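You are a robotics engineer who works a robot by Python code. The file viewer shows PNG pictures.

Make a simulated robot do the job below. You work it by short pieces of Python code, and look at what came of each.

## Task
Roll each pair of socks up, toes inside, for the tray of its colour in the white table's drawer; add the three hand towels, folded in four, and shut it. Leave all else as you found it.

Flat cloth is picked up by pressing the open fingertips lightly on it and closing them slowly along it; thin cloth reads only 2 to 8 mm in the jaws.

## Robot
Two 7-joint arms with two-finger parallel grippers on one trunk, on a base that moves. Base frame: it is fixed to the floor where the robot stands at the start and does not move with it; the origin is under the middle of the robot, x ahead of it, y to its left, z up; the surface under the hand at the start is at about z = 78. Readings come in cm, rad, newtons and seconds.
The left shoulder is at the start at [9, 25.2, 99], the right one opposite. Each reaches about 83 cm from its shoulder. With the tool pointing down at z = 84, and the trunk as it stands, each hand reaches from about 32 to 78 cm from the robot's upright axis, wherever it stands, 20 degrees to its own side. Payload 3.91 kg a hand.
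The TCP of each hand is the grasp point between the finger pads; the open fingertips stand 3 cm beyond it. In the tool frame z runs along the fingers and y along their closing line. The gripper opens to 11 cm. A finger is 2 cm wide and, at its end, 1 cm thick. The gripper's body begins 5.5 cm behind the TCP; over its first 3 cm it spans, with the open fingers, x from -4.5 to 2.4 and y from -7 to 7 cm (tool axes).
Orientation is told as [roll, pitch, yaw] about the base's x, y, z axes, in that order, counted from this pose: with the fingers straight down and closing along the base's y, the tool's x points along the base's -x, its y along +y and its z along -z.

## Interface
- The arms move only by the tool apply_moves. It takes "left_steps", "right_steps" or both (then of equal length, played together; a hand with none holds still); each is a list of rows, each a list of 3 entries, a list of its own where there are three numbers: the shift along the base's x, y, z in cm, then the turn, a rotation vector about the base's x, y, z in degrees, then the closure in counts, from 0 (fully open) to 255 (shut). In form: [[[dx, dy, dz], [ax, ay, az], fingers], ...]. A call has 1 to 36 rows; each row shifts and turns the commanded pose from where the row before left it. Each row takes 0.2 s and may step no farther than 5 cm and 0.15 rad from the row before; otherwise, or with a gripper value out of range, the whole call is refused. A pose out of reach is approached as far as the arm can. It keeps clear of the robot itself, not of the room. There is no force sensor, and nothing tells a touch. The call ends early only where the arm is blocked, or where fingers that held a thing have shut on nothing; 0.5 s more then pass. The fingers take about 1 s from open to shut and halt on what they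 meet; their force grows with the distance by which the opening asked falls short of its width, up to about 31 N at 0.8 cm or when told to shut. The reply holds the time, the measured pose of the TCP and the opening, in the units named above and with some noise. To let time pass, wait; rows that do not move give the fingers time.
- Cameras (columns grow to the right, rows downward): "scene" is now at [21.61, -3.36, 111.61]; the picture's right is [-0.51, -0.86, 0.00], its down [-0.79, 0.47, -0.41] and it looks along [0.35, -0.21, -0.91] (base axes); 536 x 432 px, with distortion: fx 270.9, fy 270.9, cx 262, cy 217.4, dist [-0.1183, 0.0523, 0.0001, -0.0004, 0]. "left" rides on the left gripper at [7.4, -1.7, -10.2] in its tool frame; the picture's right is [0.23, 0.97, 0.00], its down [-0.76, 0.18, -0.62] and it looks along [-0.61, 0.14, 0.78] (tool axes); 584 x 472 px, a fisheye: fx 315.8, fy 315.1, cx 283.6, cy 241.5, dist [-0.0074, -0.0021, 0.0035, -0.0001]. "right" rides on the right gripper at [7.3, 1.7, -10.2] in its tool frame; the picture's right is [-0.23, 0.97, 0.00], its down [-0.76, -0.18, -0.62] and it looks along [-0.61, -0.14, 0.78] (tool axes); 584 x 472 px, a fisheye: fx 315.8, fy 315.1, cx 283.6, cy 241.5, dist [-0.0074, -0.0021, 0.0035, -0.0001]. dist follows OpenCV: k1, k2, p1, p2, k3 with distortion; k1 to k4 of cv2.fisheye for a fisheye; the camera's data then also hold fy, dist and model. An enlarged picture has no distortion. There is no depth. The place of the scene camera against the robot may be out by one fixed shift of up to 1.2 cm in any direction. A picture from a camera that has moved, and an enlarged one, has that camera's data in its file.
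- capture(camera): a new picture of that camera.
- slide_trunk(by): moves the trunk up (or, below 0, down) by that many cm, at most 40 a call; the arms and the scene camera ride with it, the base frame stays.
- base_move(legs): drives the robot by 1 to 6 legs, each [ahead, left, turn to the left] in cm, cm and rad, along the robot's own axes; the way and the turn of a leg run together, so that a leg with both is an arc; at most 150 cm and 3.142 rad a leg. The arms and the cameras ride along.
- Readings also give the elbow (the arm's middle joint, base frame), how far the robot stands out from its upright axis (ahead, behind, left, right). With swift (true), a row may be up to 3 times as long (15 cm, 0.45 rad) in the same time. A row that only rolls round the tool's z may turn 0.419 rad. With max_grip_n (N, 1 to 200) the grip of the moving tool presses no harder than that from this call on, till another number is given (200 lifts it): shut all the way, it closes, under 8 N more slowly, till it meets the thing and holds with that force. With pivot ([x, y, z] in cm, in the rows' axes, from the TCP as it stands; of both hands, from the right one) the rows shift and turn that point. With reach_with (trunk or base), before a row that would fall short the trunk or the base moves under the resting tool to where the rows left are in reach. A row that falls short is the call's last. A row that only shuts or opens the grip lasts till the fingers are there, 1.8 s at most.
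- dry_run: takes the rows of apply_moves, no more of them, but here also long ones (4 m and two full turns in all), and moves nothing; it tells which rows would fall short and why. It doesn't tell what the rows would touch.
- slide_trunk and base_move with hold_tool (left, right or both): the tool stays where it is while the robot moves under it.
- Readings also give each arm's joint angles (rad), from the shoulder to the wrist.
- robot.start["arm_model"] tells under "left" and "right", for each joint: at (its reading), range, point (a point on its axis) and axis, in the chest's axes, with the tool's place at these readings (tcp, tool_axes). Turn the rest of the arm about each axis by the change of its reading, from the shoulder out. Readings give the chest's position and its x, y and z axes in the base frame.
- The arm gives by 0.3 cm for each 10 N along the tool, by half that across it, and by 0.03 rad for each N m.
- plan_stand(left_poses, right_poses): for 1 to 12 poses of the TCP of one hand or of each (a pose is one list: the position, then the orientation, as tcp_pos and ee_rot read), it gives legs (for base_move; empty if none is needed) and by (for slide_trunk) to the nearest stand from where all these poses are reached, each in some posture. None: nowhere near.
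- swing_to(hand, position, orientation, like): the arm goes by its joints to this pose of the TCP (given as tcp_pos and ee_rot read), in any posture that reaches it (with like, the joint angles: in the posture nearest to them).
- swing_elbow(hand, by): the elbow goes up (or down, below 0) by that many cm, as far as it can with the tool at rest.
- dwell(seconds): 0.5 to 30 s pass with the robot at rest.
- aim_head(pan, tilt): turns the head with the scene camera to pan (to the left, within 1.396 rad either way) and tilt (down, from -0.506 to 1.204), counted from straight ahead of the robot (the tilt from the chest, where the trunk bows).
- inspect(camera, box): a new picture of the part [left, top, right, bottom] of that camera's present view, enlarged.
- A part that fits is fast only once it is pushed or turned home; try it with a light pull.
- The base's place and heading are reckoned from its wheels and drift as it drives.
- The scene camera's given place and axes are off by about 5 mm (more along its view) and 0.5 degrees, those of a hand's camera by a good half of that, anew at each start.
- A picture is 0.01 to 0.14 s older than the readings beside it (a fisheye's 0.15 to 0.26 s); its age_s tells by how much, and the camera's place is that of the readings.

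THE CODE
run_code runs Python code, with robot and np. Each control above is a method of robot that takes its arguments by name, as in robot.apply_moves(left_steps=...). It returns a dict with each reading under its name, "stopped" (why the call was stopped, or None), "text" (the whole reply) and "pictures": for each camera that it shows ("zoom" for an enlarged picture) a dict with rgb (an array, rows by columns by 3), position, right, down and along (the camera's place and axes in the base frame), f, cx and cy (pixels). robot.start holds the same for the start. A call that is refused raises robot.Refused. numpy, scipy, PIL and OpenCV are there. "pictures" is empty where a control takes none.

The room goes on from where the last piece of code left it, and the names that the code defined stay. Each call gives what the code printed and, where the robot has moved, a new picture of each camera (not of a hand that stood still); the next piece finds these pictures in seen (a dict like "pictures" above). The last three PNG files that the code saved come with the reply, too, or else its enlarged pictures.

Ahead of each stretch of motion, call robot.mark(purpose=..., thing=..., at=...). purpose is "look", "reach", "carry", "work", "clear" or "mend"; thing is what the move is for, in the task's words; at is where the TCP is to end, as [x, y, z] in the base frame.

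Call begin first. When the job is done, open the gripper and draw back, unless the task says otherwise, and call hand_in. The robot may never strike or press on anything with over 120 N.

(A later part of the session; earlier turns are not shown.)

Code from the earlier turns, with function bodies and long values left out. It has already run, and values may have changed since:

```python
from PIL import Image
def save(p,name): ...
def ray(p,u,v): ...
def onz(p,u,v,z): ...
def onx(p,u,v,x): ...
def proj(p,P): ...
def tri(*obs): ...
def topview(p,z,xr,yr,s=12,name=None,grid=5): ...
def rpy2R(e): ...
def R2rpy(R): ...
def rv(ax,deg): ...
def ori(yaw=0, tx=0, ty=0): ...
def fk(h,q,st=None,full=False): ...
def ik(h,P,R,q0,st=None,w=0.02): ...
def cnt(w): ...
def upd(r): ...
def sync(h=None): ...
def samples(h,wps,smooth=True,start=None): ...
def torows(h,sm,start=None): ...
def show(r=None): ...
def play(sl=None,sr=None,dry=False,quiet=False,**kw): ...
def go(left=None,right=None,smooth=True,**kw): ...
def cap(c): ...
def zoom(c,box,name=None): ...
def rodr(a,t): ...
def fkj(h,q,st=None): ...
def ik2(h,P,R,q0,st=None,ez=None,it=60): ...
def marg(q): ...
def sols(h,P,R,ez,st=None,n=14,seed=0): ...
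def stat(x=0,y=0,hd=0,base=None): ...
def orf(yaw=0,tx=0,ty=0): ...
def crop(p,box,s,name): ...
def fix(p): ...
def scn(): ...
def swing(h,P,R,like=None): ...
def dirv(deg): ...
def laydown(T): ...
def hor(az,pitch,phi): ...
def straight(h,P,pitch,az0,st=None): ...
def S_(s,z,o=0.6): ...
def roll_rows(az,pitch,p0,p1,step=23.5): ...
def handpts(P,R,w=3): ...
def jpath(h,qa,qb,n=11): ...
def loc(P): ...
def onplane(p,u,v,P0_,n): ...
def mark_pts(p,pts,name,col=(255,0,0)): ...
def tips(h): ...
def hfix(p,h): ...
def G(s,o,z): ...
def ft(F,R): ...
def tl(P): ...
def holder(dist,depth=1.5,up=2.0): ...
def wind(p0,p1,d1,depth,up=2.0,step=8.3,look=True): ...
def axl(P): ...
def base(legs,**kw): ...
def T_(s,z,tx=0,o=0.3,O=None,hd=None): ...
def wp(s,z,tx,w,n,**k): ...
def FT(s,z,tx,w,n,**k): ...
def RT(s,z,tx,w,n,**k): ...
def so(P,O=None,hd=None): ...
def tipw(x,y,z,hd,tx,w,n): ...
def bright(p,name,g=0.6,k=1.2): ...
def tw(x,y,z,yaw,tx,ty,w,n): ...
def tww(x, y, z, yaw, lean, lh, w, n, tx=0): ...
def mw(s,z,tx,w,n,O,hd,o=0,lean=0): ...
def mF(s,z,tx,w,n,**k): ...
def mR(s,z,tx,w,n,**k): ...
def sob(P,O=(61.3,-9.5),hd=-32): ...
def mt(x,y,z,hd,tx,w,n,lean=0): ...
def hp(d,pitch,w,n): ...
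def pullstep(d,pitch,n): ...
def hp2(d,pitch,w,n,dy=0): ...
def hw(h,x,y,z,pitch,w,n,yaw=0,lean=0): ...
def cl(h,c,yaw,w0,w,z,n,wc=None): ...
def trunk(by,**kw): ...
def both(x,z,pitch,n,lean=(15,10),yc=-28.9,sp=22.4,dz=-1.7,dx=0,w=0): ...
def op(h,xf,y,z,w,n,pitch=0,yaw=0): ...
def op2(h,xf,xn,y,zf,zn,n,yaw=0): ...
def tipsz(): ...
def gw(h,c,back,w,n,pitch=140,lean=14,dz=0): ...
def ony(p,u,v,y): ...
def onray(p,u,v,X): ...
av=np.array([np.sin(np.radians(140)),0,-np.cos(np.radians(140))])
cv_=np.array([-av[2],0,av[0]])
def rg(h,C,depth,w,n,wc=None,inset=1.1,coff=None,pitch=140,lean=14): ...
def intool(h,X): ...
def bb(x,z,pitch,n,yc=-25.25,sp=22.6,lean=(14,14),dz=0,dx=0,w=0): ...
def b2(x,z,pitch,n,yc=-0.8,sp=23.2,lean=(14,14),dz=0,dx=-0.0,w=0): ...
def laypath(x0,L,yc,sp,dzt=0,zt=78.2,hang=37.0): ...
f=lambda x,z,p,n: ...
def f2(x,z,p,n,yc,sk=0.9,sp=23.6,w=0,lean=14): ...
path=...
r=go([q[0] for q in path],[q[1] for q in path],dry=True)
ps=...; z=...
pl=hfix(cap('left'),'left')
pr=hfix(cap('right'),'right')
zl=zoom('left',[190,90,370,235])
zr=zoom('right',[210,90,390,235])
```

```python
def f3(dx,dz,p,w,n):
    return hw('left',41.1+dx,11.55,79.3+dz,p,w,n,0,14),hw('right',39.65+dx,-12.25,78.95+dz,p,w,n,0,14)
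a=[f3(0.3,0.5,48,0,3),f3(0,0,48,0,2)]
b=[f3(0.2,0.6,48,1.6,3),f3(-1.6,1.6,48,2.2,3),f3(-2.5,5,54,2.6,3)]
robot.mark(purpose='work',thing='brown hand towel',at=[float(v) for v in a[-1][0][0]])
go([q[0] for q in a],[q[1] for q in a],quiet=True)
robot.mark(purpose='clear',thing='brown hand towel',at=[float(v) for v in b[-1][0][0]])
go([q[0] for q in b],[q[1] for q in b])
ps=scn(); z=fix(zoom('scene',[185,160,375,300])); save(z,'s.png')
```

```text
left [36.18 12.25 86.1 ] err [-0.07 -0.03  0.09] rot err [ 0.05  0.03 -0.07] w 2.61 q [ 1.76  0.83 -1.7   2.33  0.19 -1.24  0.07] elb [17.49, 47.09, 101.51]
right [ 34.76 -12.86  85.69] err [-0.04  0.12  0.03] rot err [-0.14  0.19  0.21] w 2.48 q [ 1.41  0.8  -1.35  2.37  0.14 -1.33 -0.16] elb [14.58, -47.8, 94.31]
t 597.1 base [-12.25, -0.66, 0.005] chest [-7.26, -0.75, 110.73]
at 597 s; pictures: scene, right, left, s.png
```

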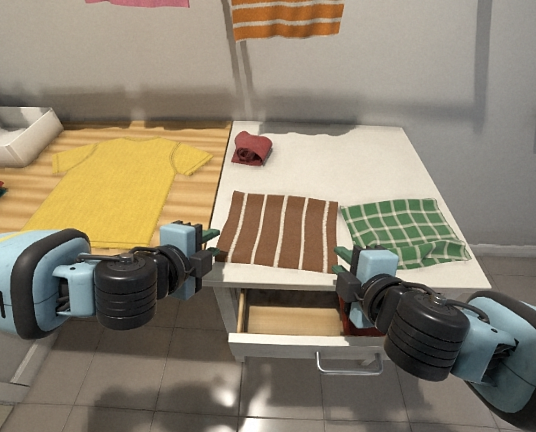

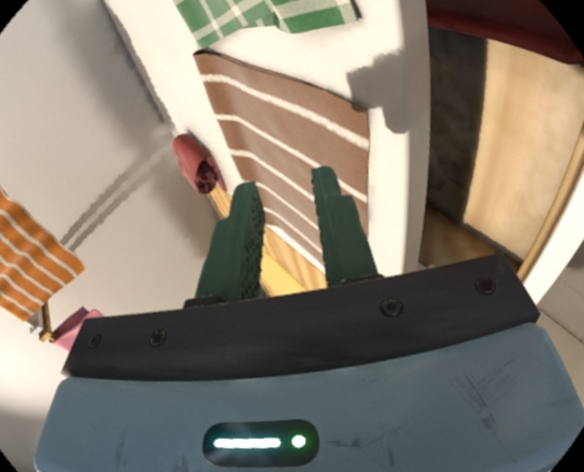

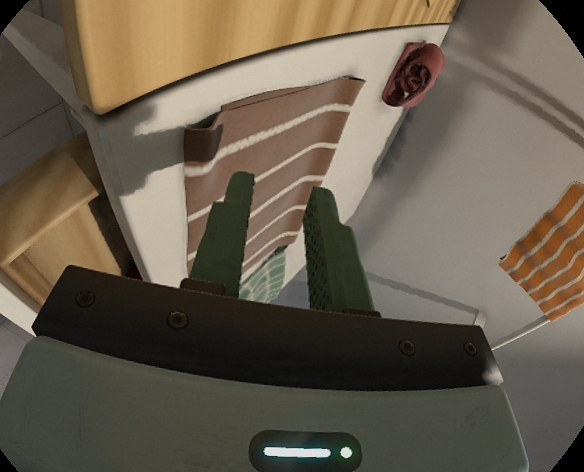

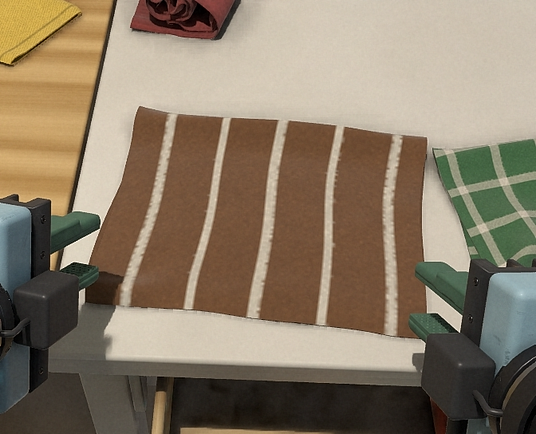

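```python
topview(z,78.5,(32,62),(-20,18),s=24,name='t.png');
zl=zoom('left',[165,60,375,230]); bright(zl,'l.png',0.6,1.2)
zr=zoom('right',[190,40,400,210]); bright(zr,'r.png',0.6,1.2)
```

```text
at 597 s; pictures: t.png, l.png, r.png
```

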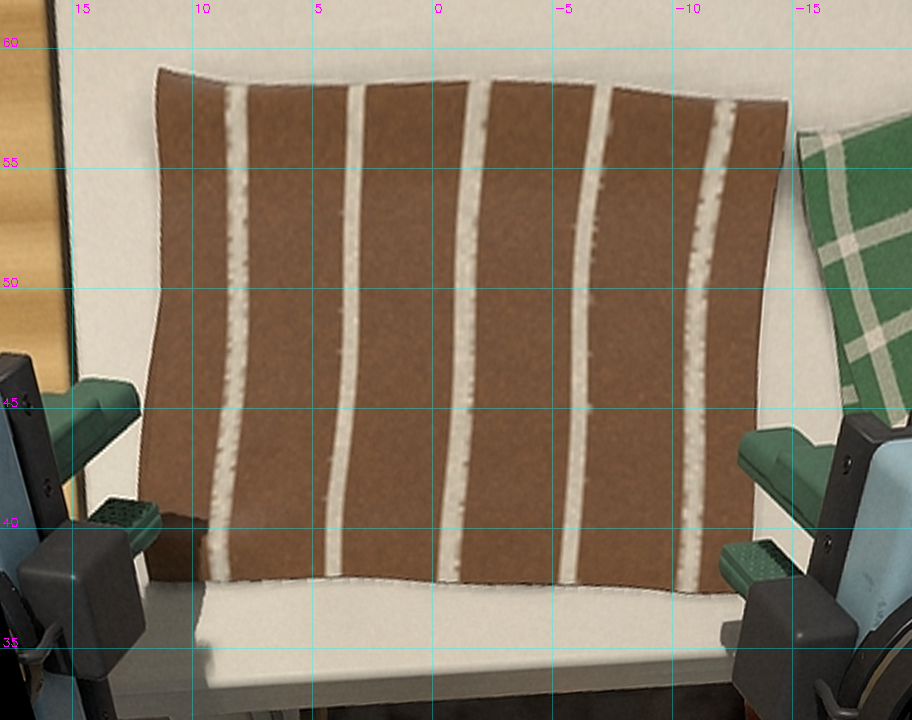

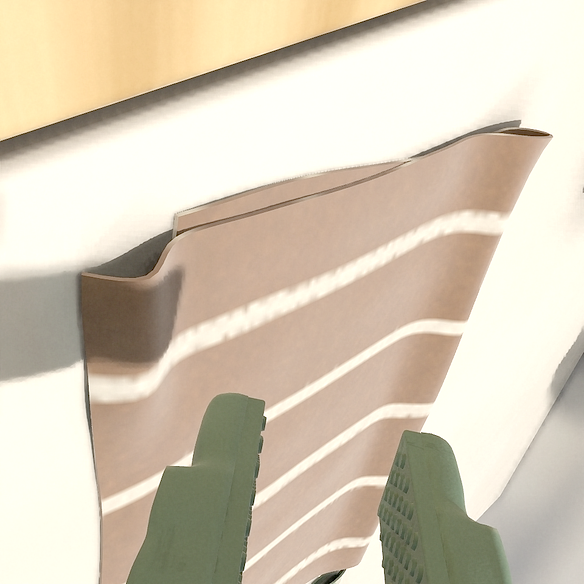

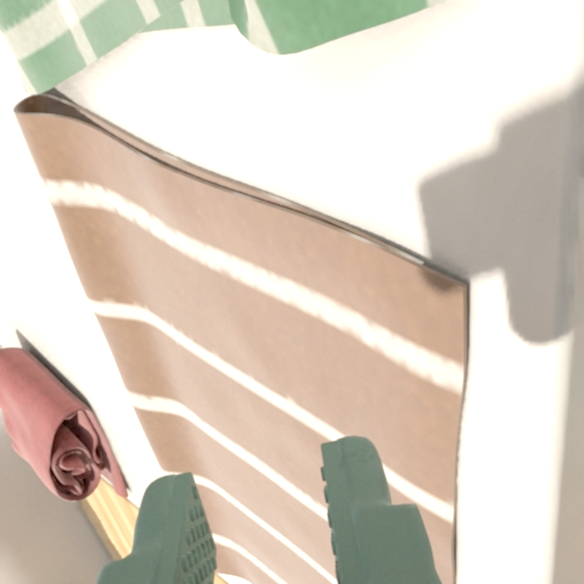

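```python
zo=fix(zoom('scene',[215,0,365,70])); bright(zo,'s.png',0.7,1.2)
print(zo['rgb'].shape)
pl=hfix(cap('left'),'left'); pr=hfix(cap('right'),'right')
print(av,cv_)
```

```text
(434, 536, 3)
[0.64 0.   0.77] [-0.77  0.    0.64]
at 597 s; pictures: s.png
```

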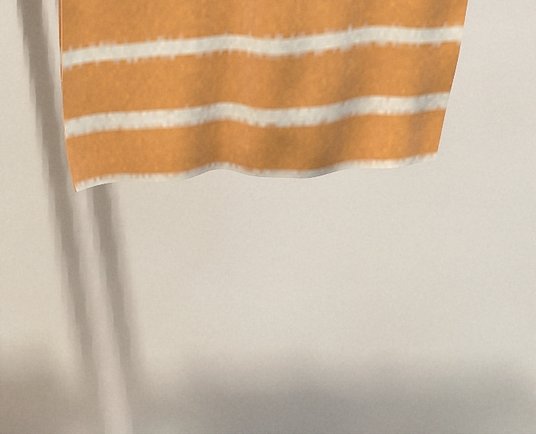

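```python
print([onx(zo,77,191,x).round(1) for x in (77,78.5,80)],[onx(zo,437,153,x).round(1) for x in (77,78.5,80)])
a=zoom('left',[480,160,584,340]); a=hfix(a,'left'); bright(a,'l.png',0.7,1.2)
b=zoom('right',[0,170,110,340]); b=hfix(b,'right'); bright(b,'r.png',0.7,1.1)
for nm,X in dict(FR=(78.4,-9.6,109.4),FL=(78.5,15,108)).items(): print(nm,proj(a,X).round(0),proj(b,X).round(0))
```

```text
[array([ 77. ,  11.9, 107.9]), array([ 78.5,  12.2, 107.5]), array([ 80. ,  12.5, 107.1])] [array([ 77. , -10.5, 110.5]), array([ 78.5, -10.7, 110.1]), array([ 80. , -10.9, 109.8])]
FR [[ 90. 321.]] [[63. 85.]]
FL [[518.  18.]] [[493. 326.]]
at 597 s; pictures: l.png, r.png
```

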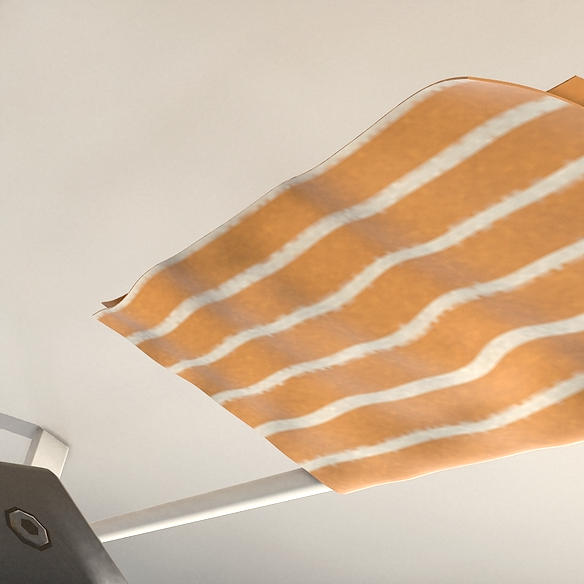

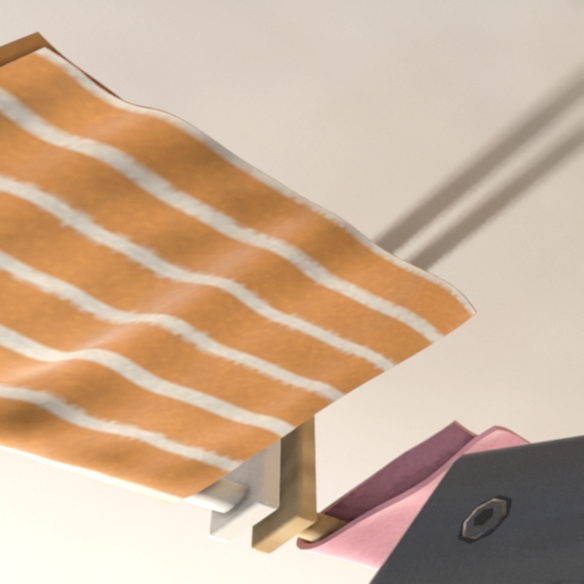

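```python
print('FR',tri((zo,437,153),(a,93,315),(b,45,48)))
print('FL',tri((zo,77,191),(a,468,77),(b,476,313)))
print('BR',tri((a,102,303),(b,38,33)))
print('railR',tri((a,342,493),(b,-1,-1))[0]*0,' railL',onx(b,183,499,79.5).round(1))
```

```text
FR (array([ 80.73, -10.71, 109.67]), [0.3, 0.42, 0.37])
FL (array([ 77.22,  12.37, 107.9 ]), [0.39, 0.63, 0.45])
BR (array([ 83.11, -10.68, 110.2 ]), [0.39, 0.39])
railR [ 0. -0.  0.]  railL [ 79.5  13.1 128.1]
at 597 s; pictures: none, as the robot has not moved
```

```python
FRo=np.array([80.7,-10.9,109.7]); FLo=np.array([77.2,13.2,107.9])
sh=np.array([15.0,0,0])
Lp=[hw('left',43,12,93,78,3,6,0,14),hw('left',52,12,101,115,3.2,6,0,14),rg('left',FLo-sh,-4,3.2,5)]
Rp=[hw('right',44,-11.5,94,78,3,6,0,14),hw('right',54.5,-10.5,102.5,115,3.2,6,0,14),rg('right',FRo-sh,-4.5,3.2,5)]
print(Lp[-1][0],Rp[-1][0])
go(Lp+[rg('left',FLo-sh,2,3.2,4)],Rp+[rg('right',FRo-sh,2,3.2,4)],dry=True)
```

```text
[ 56.8   12.83 103.41] [ 59.98 -10.53 104.83]
left rows 21 max step 2.01 max deg 6.17
right rows 21 max step 2.23 max deg 6.17
every row is in reach
at 597 s; pictures: scene
```

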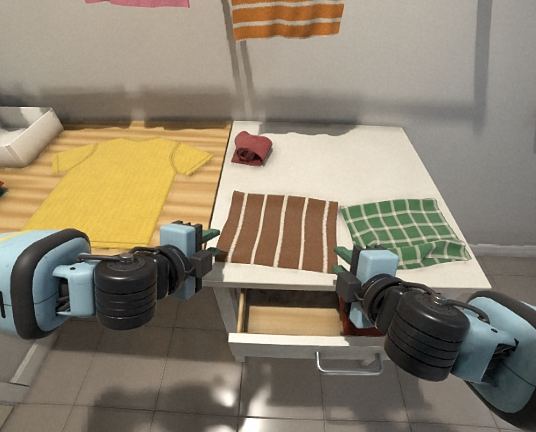

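```python
robot.mark(purpose='reach',thing='orange hand towel',at=[float(v) for v in Lp[-1][0]+sh])
go(Lp,Rp,quiet=True)
base([[15,0,0]]); show(); tipsz()
pl=hfix(cap('left'),'left'); pr=hfix(cap('right'),'right')
a2=hfix(zoom('left',[180,40,400,240]),'left'); bright(a2,'l.png',0.7,1.15)
b2_=hfix(zoom('right',[180,40,400,240]),'right'); bright(b2_,'r.png',0.7,1.1)
```

```text
base None [2.02, -0.99, 0.004] [76.0, 30.0, 45.0, 40.0]
left [ 71.66  12.92 103.51] err [0. 0. 0.] rot err [0. 0. 0.] w 3.2 q [ 1.77  0.48 -1.67  1.28 -1.46 -1.24  0.81] elb [38.39, 37.2, 99.6]
right [ 74.8  -10.47 104.84] err [0. 0. 0.] rot err [0. 0. 0.] w 3.1 q [ 1.63  0.32 -1.33  1.08 -1.71 -1.02  0.85] elb [38.81, -33.49, 95.92]
t 603.6 base [2.02, -0.99, 0.004] chest [7.58, -0.75, 110.8]
left [ 72.3   12.2  106.77] [ 74.75  12.19 104.72]
right [ 77.86  -9.75 106.08] [ 75.48  -9.76 108.07]
at 604 s; pictures: scene, right, left, l.png, r.png
```

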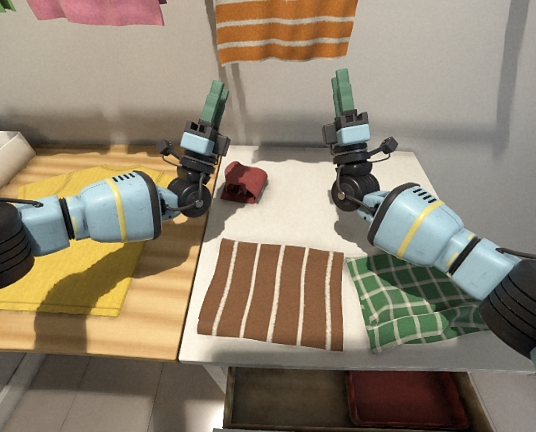

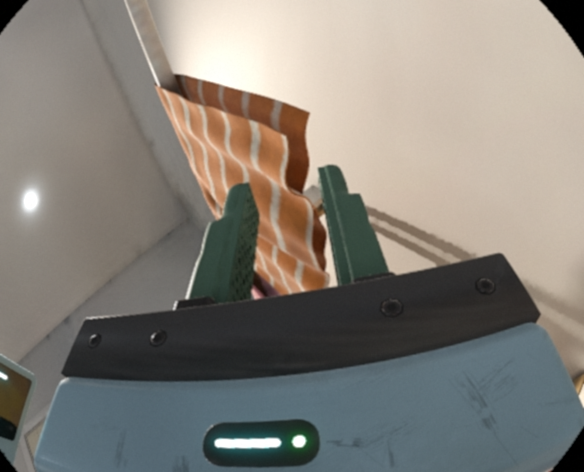

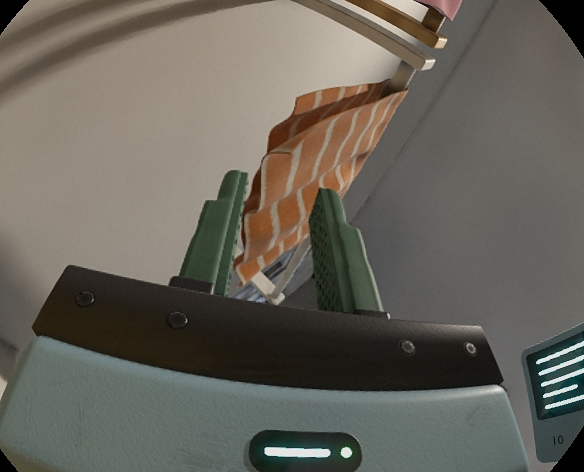

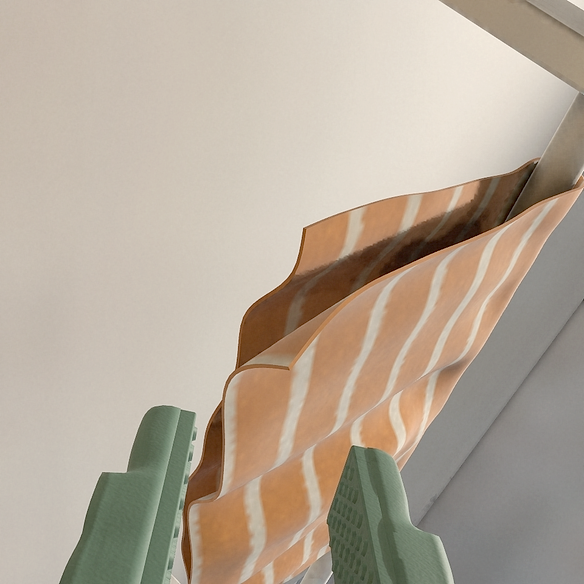

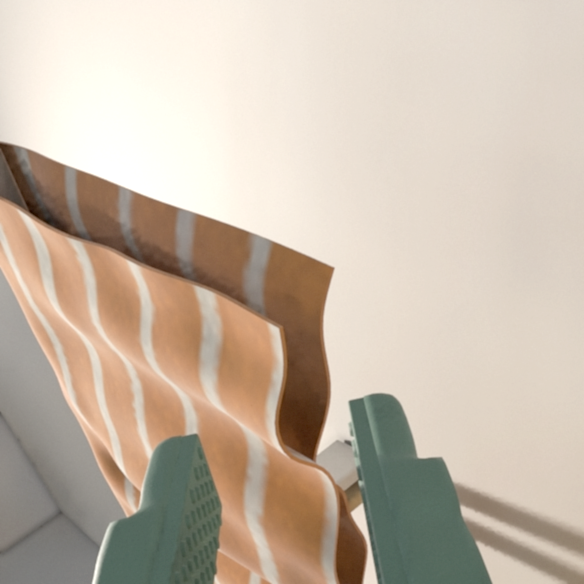

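```python
zo2=fix(zoom('scene',[200,10,370,110])); bright(zo2,'s.png',0.7,1.2)
```

```text
at 604 s; pictures: s.png
```

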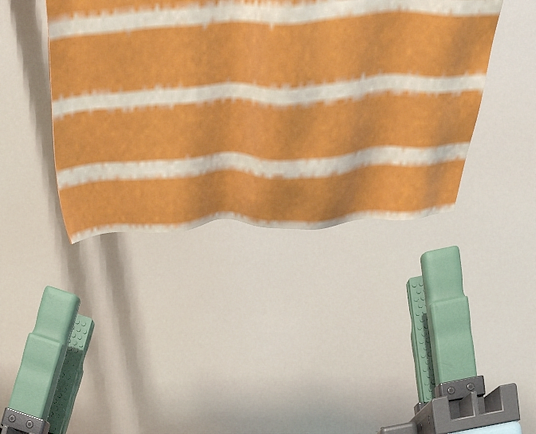

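```python
Lt=np.array([72.3,12.2,106.77])+0.8*cv_; Rt=np.array([75.48,-9.76,108.07])+0.8*cv_
oL=Lt-onray(zo2,63,289,Lt); oR=Rt-onray(zo2,440,248,Rt); print(oL.round(2),oR.round(2))
def shf(p,o): q=dict(p); q['position']=np.array(p['position'])+o; return q
FL,e=tri((shf(zo2,oL),73,243),(a2,292,368)); print('FL',FL.round(2),e,intool('left',FL))
FR,e=tri((shf(zo2,oR),455,205),(b2_,282,326)); print('FR',FR.round(2),e,intool('right',FR))
BL=ony(a2,304,229,FL[1]+0.5); BR=ony(b2_,334,267,FR[1]); print('BL',BL.round(1),intool('left',BL),'BR',BR.round(1),intool('right',BR))
# hem points a little inside of the corners
for nm,(u,v),(u2,v2) in [('L1',(88,236),(255,366)),('L2',(110,232),(226,385))]:
    X,e=tri((shf(zo2,oL),u,v),(a2,u2,v2)); print(nm,X.round(1),e,intool('left',X))
for nm,(u,v),(u2,v2) in [('R1',(435,210),(286,380)),('R2',(410,214),(279,440))]:
    X,e=tri((shf(zo2,oR),u,v),(b2_,u2,v2)); print(nm,X.round(1),e,intool('right',X))
```

```text
[-0.08  0.6   0.19] [-0.12 -0.03 -0.33]
FL [ 75.44  12.37 108.54] [0.16, 0.16] [0.98 0.32 3.23]
FR [ 79.44 -10.79 109.33] [0.14, 0.14] [1.85 0.67 3.16]
BL [ 79.5  12.9 113.6] [3.03 0.41 9.41] BR [ 81.8 -10.8 109.7] [2.28 2.2  4.87]
L1 [ 76.6  11.7 108.6] [0.14, 0.14] [ 0.47 -0.53  4.13]
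L2 [ 77.4  10.4 108.6] [0.14, 0.14] [-0.58 -1.16  4.92]
R1 [ 79.   -9.6 109.1] [0.17, 0.17] [0.59 0.47 3.03]
R2 [ 78.3  -8.1 109.1] [0.14, 0.14] [-0.98 -0.05  2.92]
at 604 s; pictures: none, as the robot has not moved
```

```python
CL=np.array([77.1,12.5,108.6]); CR=np.array([79.15,-10.8,109.15])
Lp=[rg('left',CL,-1.5,3.2,4,coff=1.15),rg('left',CL,1.4,3.2,4,coff=1.15)]
Rp=[rg('right',CR,-1.5,3.0,4,coff=1.15),rg('right',CR,1.4,3.0,4,coff=1.15)]
robot.mark(purpose='reach',thing='orange hand towel',at=[float(v) for v in Lp[-1][0]])
go(Lp,Rp); tipsz()
a3=hfix(zoom('left',[200,80,380,260]),'left'); bright(a3,'l.png',0.7,1.15)
b3=hfix(zoom('right',[200,80,380,260]),'right'); bright(b3,'r.png',0.7,1.1)
zo3=fix(zoom('scene',[200,10,370,110])); bright(zo3,'s.png',0.7,1.2)
```

```text
left [ 75.25  12.12 108.16] err [ 0.   -0.01 -0.02] rot err [ 0.01 -0.14 -0.04] w 3.2 q [ 1.84  0.41 -1.63  1.15 -1.44 -1.13  0.87] elb [39.89, 35.11, 101.7]
right [ 77.36 -10.51 108.77] err [ 0.06 -0.08  0.04] rot err [ 0.32 -0.03  0.03] w 3.1 q [ 1.71  0.28 -1.31  0.99 -1.7  -0.96  0.91] elb [40.09, -32.19, 98.2]
t 606.2 base [2.04, -0.99, 0.004] chest [7.62, -0.74, 110.79]
left [ 75.89  11.39 111.42] [ 78.34  11.39 109.37]
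right [ 80.42  -9.79 110.01] [ 78.04  -9.8  112.  ]
at 606 s; pictures: scene, right, left, l.png, r.png, s.png
```

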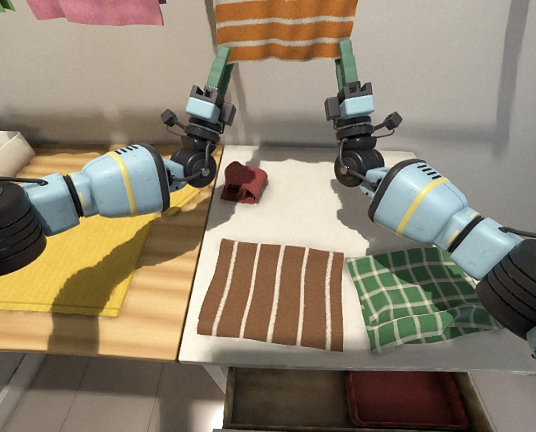

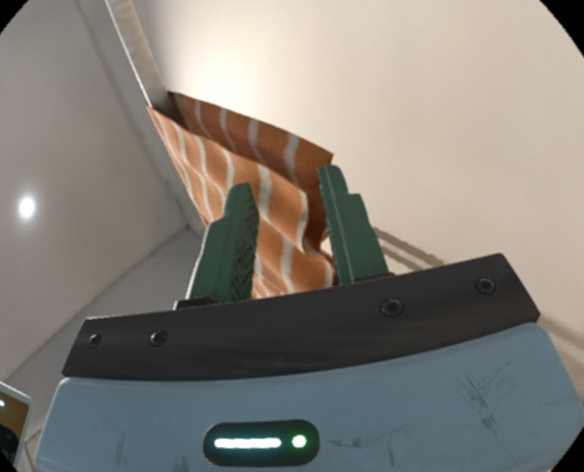

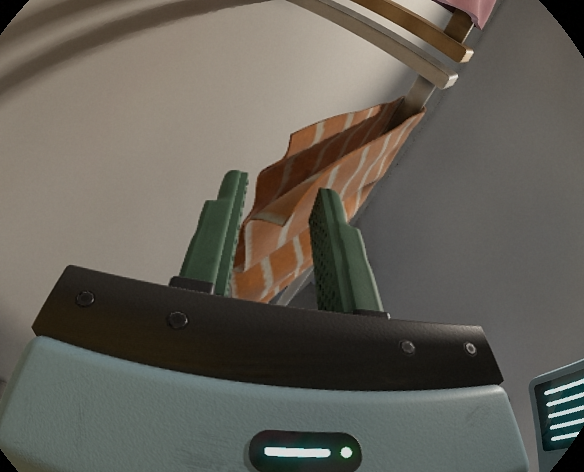

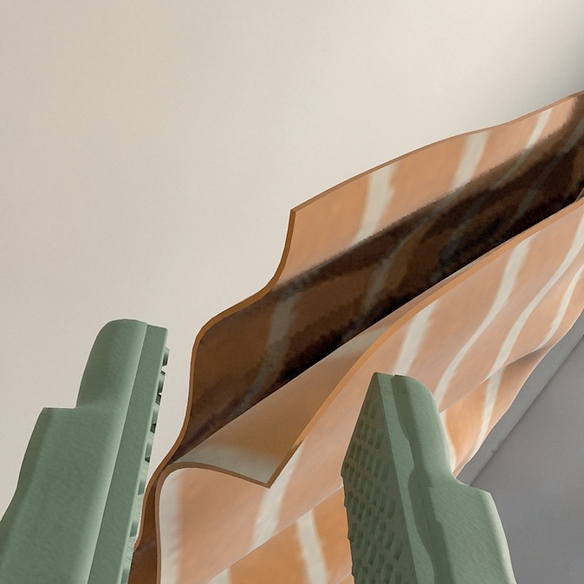

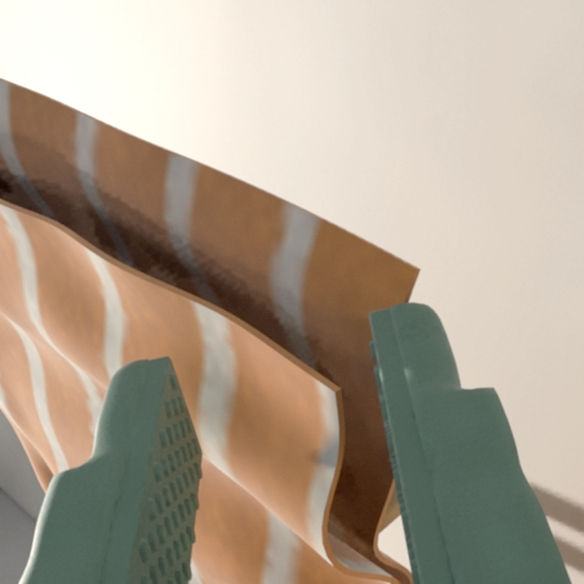

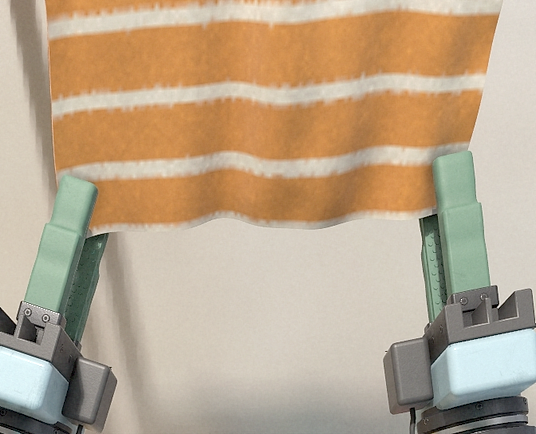

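```python
for nm,h,o1,o2 in [('FL','left',(a2,292,368),(a3,270,485)),('BL','left',(a2,304,229),(a3,291,210)),('FR','right',(b2_,282,326),(b3,341,390)),('BR','right',(b2_,334,267),(b3,420,269))]:
    X,e=tri(o1,o2); print(nm,X.round(2),e,intool(h,X))
# back hem points on right, on ray at plausible y
for (u,v) in [(410,300),(395,480),(378,535)]:
    print([intool('right',ony(b3,u,v,y)) for y in (-10.5,-9.5,-8.5,-7.5)])
```

```text
FL [ 75.15  12.92 108.09] [0.04, 0.04] [ 0.75  0.03 -3.31]
BL [ 78.46  13.82 111.87] [0.07, 0.07] [ 2.84 -0.08  1.34]
FR [ 79.29 -10.85 109.03] [0.01, 0.01] [ 0.68  1.31 -1.68]
BR [ 82.43 -10.27 110.39] [0.06, 0.06] [0.84 2.85 1.42]
[array([0.84, 2.61, 0.41]), array([0.16, 2.69, 1.83]), array([-0.52,  2.77,  3.25]), array([-1.21,  2.86,  4.68])]
[array([-0.03,  1.85, -3.13]), array([-0.8 ,  1.85, -2.07]), array([-1.58,  1.86, -1.02]), array([-2.35,  1.86,  0.03])]
[array([-0.24,  1.5 , -3.97]), array([-1.04,  1.47, -3.01]), array([-1.83,  1.43, -2.04]), array([-2.62,  1.4 , -1.08])]
at 606 s; pictures: none, as the robot has not moved
```

```python
Lp=[rg('left',CL,1.4,3.2,6,wc=0,coff=0.8)]
Rp=[rg('right',CR,1.4,3.0,6,wc=0,coff=0.7)]
robot.mark(purpose='reach',thing='orange hand towel',at=[float(v) for v in Lp[-1][0]])
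go(Lp+[(None,None,0,2)],Rp+[(None,None,0,2)],smooth=False); tipsz()
a3=hfix(zoom('left',[200,80,380,260]),'left'); bright(a3,'l.png',0.7,1.15)
b3=hfix(zoom('right',[200,80,380,260]),'right'); bright(b3,'r.png',0.7,1.1)
def b3f(x,z,p,n,yc=0.8,sp=22,dx=0): return both(x,z,p,n,(14,14),yc,sp,0,dx,0)
path=[b3f(74,112.5,133,3,sp=21.4,dx=1.6),b3f(67,115.5,112,5,sp=22,dx=0.5),b3f(57,119.5,85,6,sp=22.6),b3f(47,121,68,7,sp=23)]
go([q[0] for q in path],[q[1] for q in path],dry=True)
```

```text
left [ 75.48  12.04 107.97] err [-0.04 -0.09  0.01] rot err [ 0.01 -0.14 -0.04] w 0.2 q [ 1.84  0.4  -1.63  1.13 -1.44 -1.13  0.88] elb [40.0, 34.79, 101.6]
right [ 77.67 -10.57 108.47] err [ 0.03 -0.14  0.03] rot err [-0.1   0.02  0.07] w 0.2 q [ 1.71  0.27 -1.32  0.96 -1.71 -0.97  0.93] elb [40.2, -31.89, 98.32]
t 609.6 base [2.04, -0.99, 0.004] chest [7.62, -0.74, 110.79]
left [ 77.27  11.31 110.27] [ 77.42  11.31 110.14]
right [ 79.62  -9.84 110.63] [ 79.46  -9.84 110.76]
left rows 21 max step 2.04 max deg 4.5
right rows 21 max step 2.11 max deg 4.5
left hand would fall short: row 21 (row 21: the arm would meet the robot's body; short by 0.7 cm and 0.017 rad; the last pose is in reach with the trunk moved by 15.0 cm; with reach_with the robot looks for a place from which the rows are in reach)
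right hand would fall short: row 19, 20, 21 (row 19: the arm would meet the robot's body; short by 0.7 cm and 0.017 rad; the last pose is in reach with the trunk moved by 5.0 cm; with reach_with the robot looks for a place from which the rows are in reach)
at 610 s; pictures: scene, right, left, l.png, r.png
```

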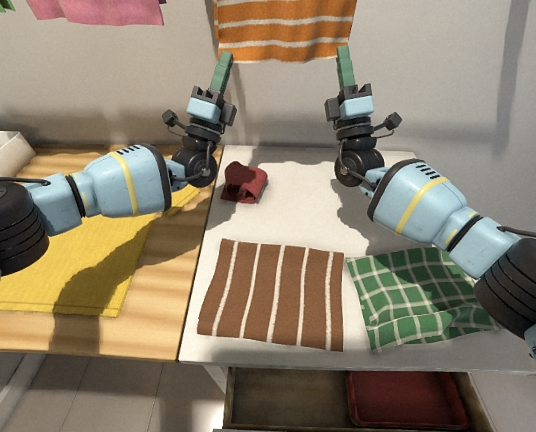

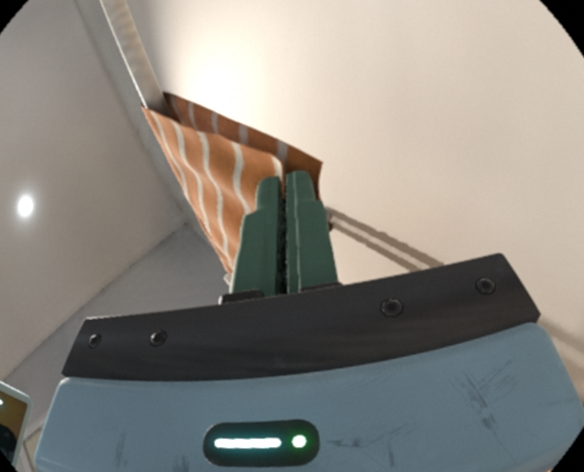

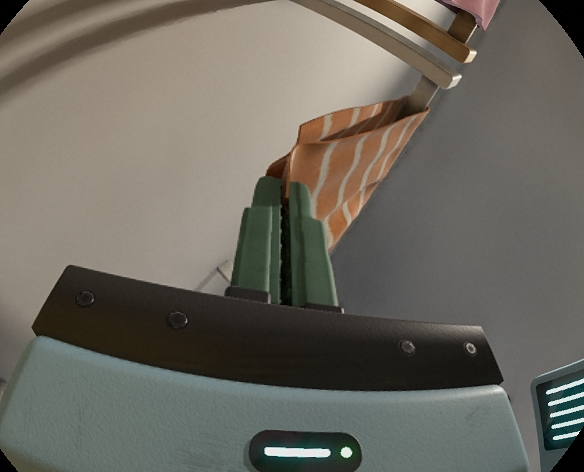

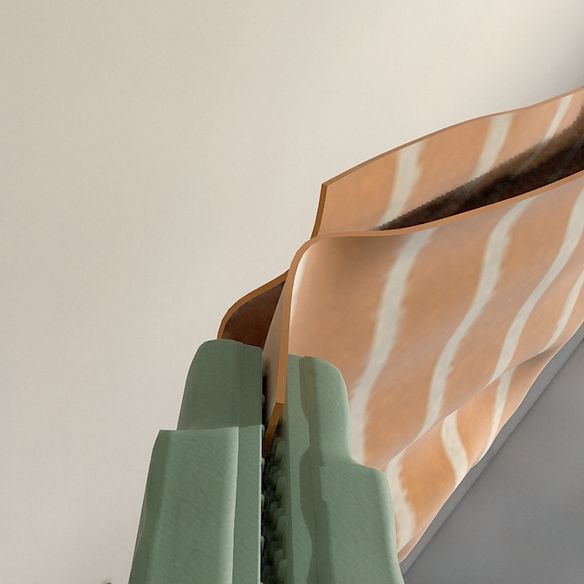

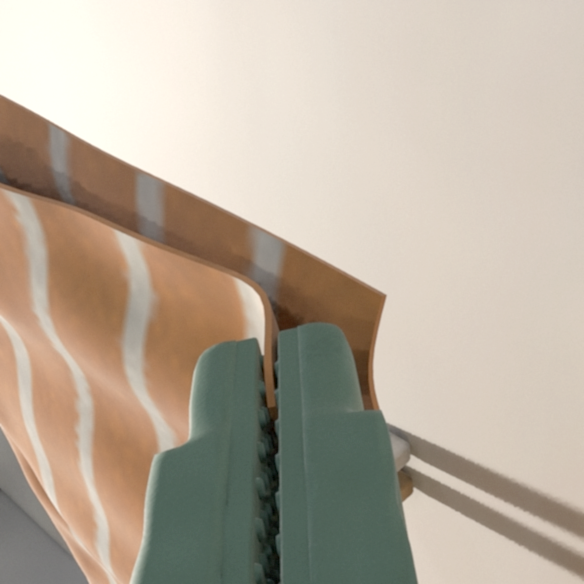

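```python
for xe,ze,pe in [(49,119.5,75),(50,120,72),(51,120.3,72)]:
    path=[b3f(74,112.5,133,3,sp=21.4,dx=1.6),b3f(67,115.5,112,5,sp=22,dx=0.5),b3f(58,118.8,88,6,sp=22.5),b3f(xe,ze,pe,7,sp=22.8)]
    r=go([q[0] for q in path],[q[1] for q in path],dry=True)
    if 'short' not in r['text']: break
else: raise SystemExit
print(xe)
robot.mark(purpose='carry',thing='orange hand towel',at=[float(v) for v in path[-1][0][0]])
go([q[0] for q in path],[q[1] for q in path]); tipsz()
```

```text
left rows 21 max step 1.81 max deg 4.2
right rows 21 max step 1.97 max deg 4.2
left hand would fall short: row 21 (row 21: joint 4 at its end (1 is at the shoulder); short by 0.7 cm and 0.017 rad; the last pose is in reach with the trunk moved by 15.0 cm; with reach_with the robot looks for a place from which the rows are in reach)
left rows 21 max step 1.82 max deg 4.2
right rows 21 max step 1.97 max deg 4.2
every row is in reach
50
left [ 47.2   12.86 120.93] err [-0.03 -0.07  0.03] rot err [0.15 0.16 0.02] w 0.2 q [ 2.5   0.85 -1.27  2.45  0.98 -1.49 -0.11] elb [30.99, 47.6, 120.31]
right [ 47.29 -11.4  120.95] err [ 0.06 -0.07  0.05] rot err [-0.26  0.14 -0.14] w 0.2 q [ 2.13  0.57 -0.88  2.42  0.81 -1.84 -0.29] elb [38.58, -42.0, 112.69]
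t 614.7 base [2.04, -0.99, 0.004] chest [7.63, -0.74, 110.81]
left [ 50.    12.14 120.12] [ 49.93  12.14 119.93]
right [ 50.03 -10.69 119.95] [ 50.09 -10.68 120.14]
at 615 s; pictures: scene, right, left
```

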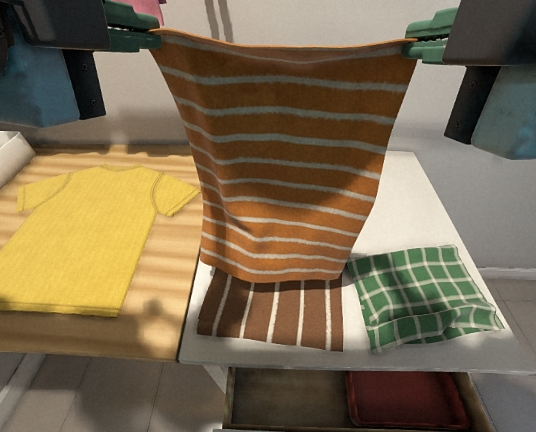

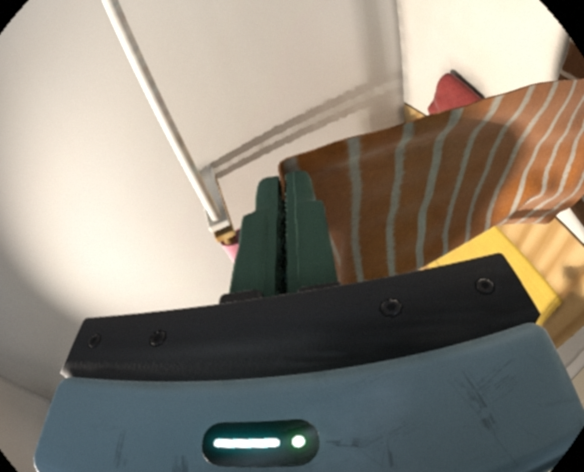

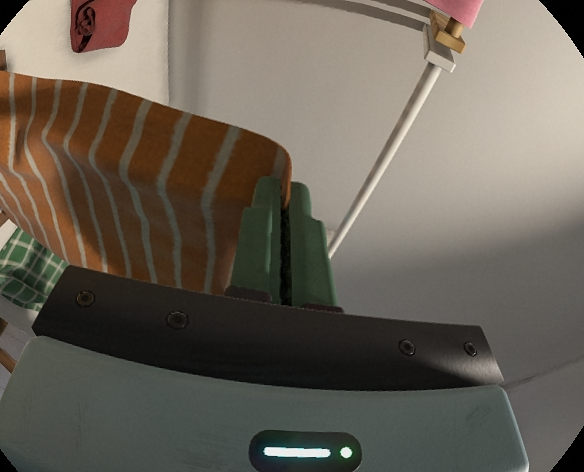

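```python
r=robot.dwell(seconds=2.5);upd(r)
ps=scn()
Image.fromarray(ps['rgb']).resize((1072,864),Image.BICUBIC).save('s.png')
pl=hfix(cap('left'),'left'); pr=hfix(cap('right'),'right')
```

```text
at 620 s; pictures: scene, s.png
```

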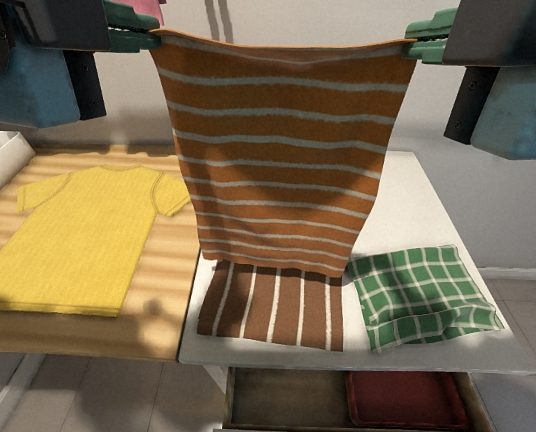

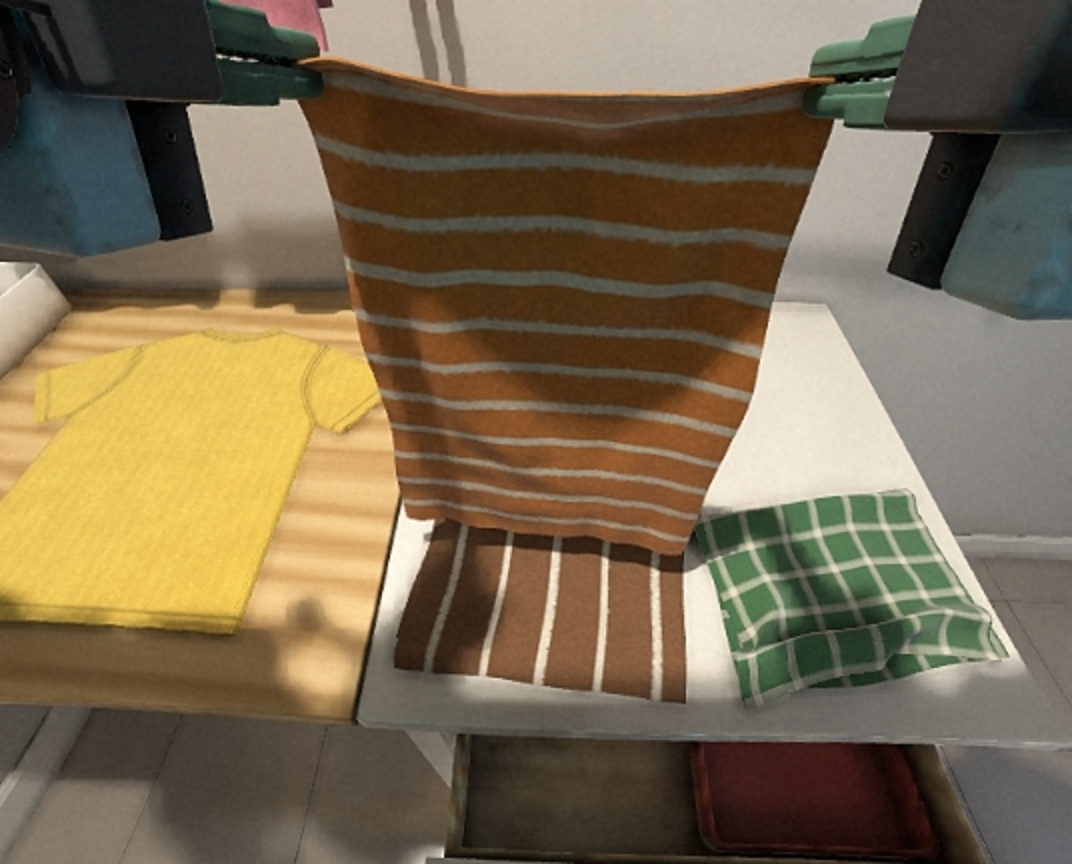

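```python
for nm,(u,v) in dict(BL=(408,517),BR=(682,556),mid=(555,535)).items():
    print(nm,[onx(ps,u/2,v/2,x).round(1) for x in (48,50,52)])
for nm,(u,v) in dict(tFL=(358,720),bNL=(396,666),bNR=(686,703),gFL=(697,516),gFR=(912,489),gNL=(748,705),gNR=(1008,658)).items():
    print(nm,onz(ps,u/2,v/2,78.4).round(1))
print('top',onx(ps,150,31,49),onx(ps,417,40,49))
```

```text
BL [array([48. , 11.5, 86.9]), array([50. , 12.5, 83.6]), array([52. , 13.6, 80.3])]
BR [array([ 48. , -12.2,  84.4]), array([ 50. , -13.2,  80.9]), array([ 52. , -14.1,  77.4])]
mid [array([48. , -1.1, 86.2]), array([50. , -1.1, 82.8]), array([52. , -1.1, 79.5])]
tFL [33.3 13.7 78.4]
bNL [38.1 11.7 78.4]
bNR [ 37.4 -13.2  78.4]
gFL [ 56.3 -15.8  78.4]
gFR [ 62.1 -41.   78.4]
gNL [ 37.7 -18.4  78.4]
gNR [ 43.5 -42.9  78.4]
top [ 49.    11.07 120.21] [ 49.   -10.64 120.2 ]
at 620 s; pictures: none, as the robot has not moved
```

```python
f=lambda x,z,p,n,yc=-11.8:b3f(x,z,p,n,yc=yc,sp=23.0)
path=[f(53,120,70,4,-2),f(58.5,118.8,68,7,-10),f(60,117.6,66,5),f(60.4,117.1,66,2),f(66,114.0,66,5),f(74,106.2,64,6),f(80.5,99.3,60,6)]
rest=[f(85,95,58,4),f(64,79,48,10)]
r=go([q[0] for q in path+rest],[q[1] for q in path+rest],dry=True)
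if 'short' not in r['text']:
    robot.mark(purpose='work',thing='orange hand towel',at=[float(v) for v in path[-1][0][0]])
    go([q[0] for q in path],[q[1] for q in path]); tipsz()
    ps=scn()
    Image.fromarray(ps['rgb']).resize((1072,864),Image.BICUBIC).save('s.png')
```

```text
left rows 49 max step 4.52 max deg 1.0
right rows 49 max step 4.52 max deg 1.0
every row is in reach
left [ 78.     0.35 100.71] err [ 0.02 -0.08 -0.05] rot err [-0.05 -0.04 -0.2 ] w 0.2 q [ 2.09  0.22 -1.56  1.2   0.71 -0.84 -0.39] elb [42.4, 28.9, 109.69]
right [ 78.04 -24.1  100.76] err [ 0.06 -0.07  0.  ] rot err [0.12 0.21 0.11] w 0.2 q [ 1.72  0.62 -0.93  1.41  0.81 -0.9  -1.03] elb [36.47, -43.41, 100.9]
t 627.9 base [2.04, -0.99, 0.004] chest [7.64, -0.74, 110.71]
left [80.57 -0.39 99.34] [80.47 -0.39 99.17]
right [ 80.5  -23.37  99.21] [ 80.6  -23.37  99.38]
at 628 s; pictures: scene, right, left, s.png
```

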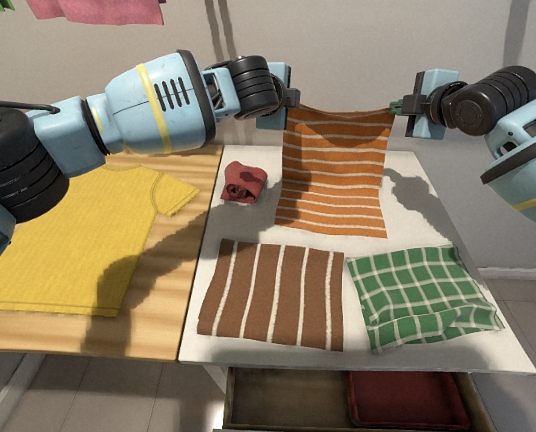

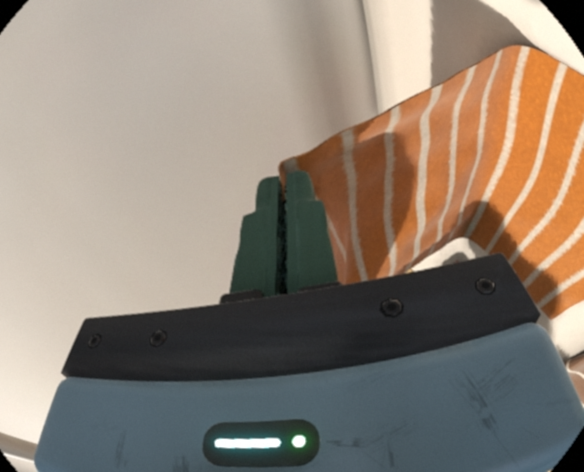

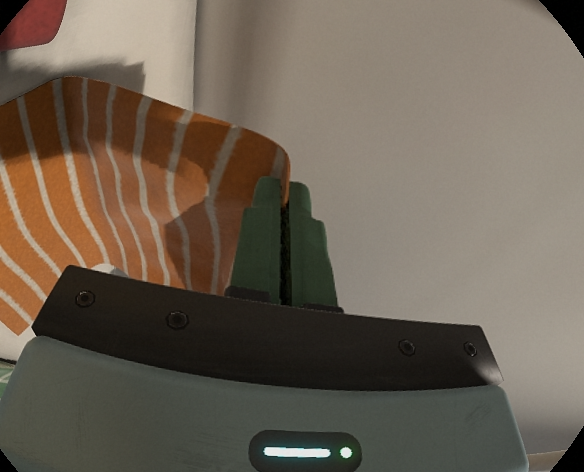

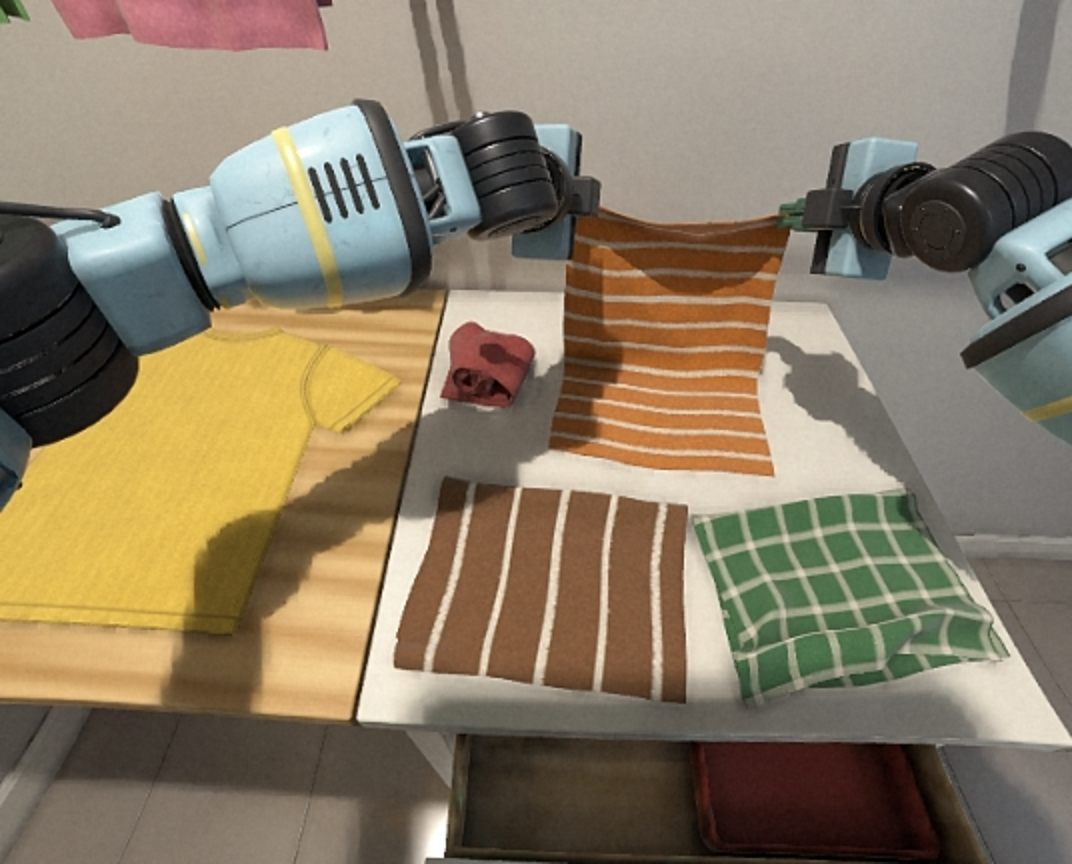

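```python
z=fix(zoom('scene',[255,150,405,255]))
topview(z,78.3,(56,86),(-30,8),s=24,name='t.png');
for nm,(u,v) in dict(NL=(550,447),NR=(774,476)).items():
    print(nm,onz(ps,u/2,v/2,78.3).round(1))
```

```text
NL [64.2  0.2 78.3]
NR [ 62.5 -25.2  78.3]
at 629 s; pictures: t.png
```

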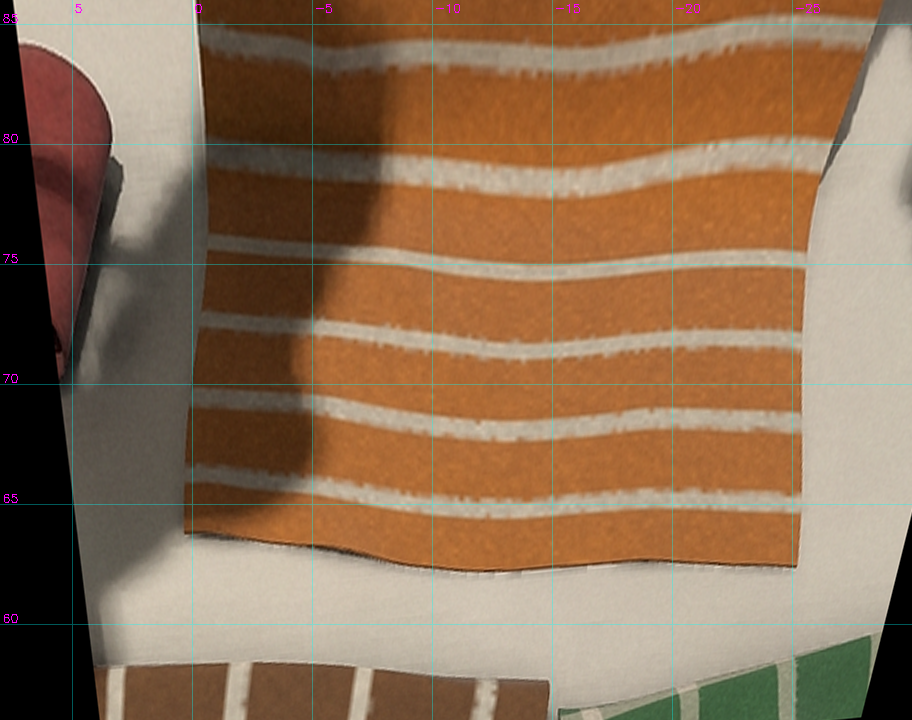

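```python
g=lambda x,z,p,n,yc,sk=0.75:f2(x,z,p,n,yc,sk,sp=23.0)
path=[g(83.8,95.5,58,4,-11.8,0.3),g(80,94,56,4,-11.7,0.5),g(74.3,90,53,5,-11.5),g(69.3,84.3,50,5,-11.4),g(66.4,80.7,48,4,-11.3)]
r=go([q[0] for q in path],[q[1] for q in path],dry=True)
if 'short' not in r['text']:
    robot.mark(purpose='work',thing='orange hand towel',at=[float(v) for v in path[-1][0][0]])
    go([q[0] for q in path],[q[1] for q in path]); tipsz()
    z=fix(zoom('scene',[255,150,405,265])); save(z,'s.png')
    pl=hfix(cap('left'),'left'); pr=hfix(cap('right'),'right')
    zl=hfix(zoom('left',[190,90,370,235]),'left'); bright(zl,'l.png',0.6,1.1)
    zr=hfix(zoom('right',[210,90,390,235]),'right'); bright(zr,'r.png',0.7,1.1)
```

```text
left rows 22 max step 1.97 max deg 0.6
right rows 22 max step 1.82 max deg 0.6
every row is in reach
left [64.93  0.85 82.7 ] err [-0.06 -0.08  0.05] rot err [-0.1  -0.11  0.14] w 0.2 q [ 1.83  0.36 -1.67  1.63  0.47 -1.   -0.05] elb [40.21, 33.61, 101.2]
right [ 63.43 -23.63  82.71] err [-0.06 -0.1   0.06] rot err [-0.02 -0.08 -0.24] w 0.2 q [ 1.29  0.85 -0.98  1.87  0.59 -0.92 -0.68] elb [27.29, -49.31, 94.01]
t 633.5 base [2.04, -0.99, 0.004] chest [7.6, -0.73, 110.78]
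left [67.17  0.13 80.83] [67.03  0.13 80.68]
right [ 65.53 -22.91  80.69] [ 65.67 -22.91  80.84]
at 634 s; pictures: scene, right, left, s.png, l.png, r.png
```

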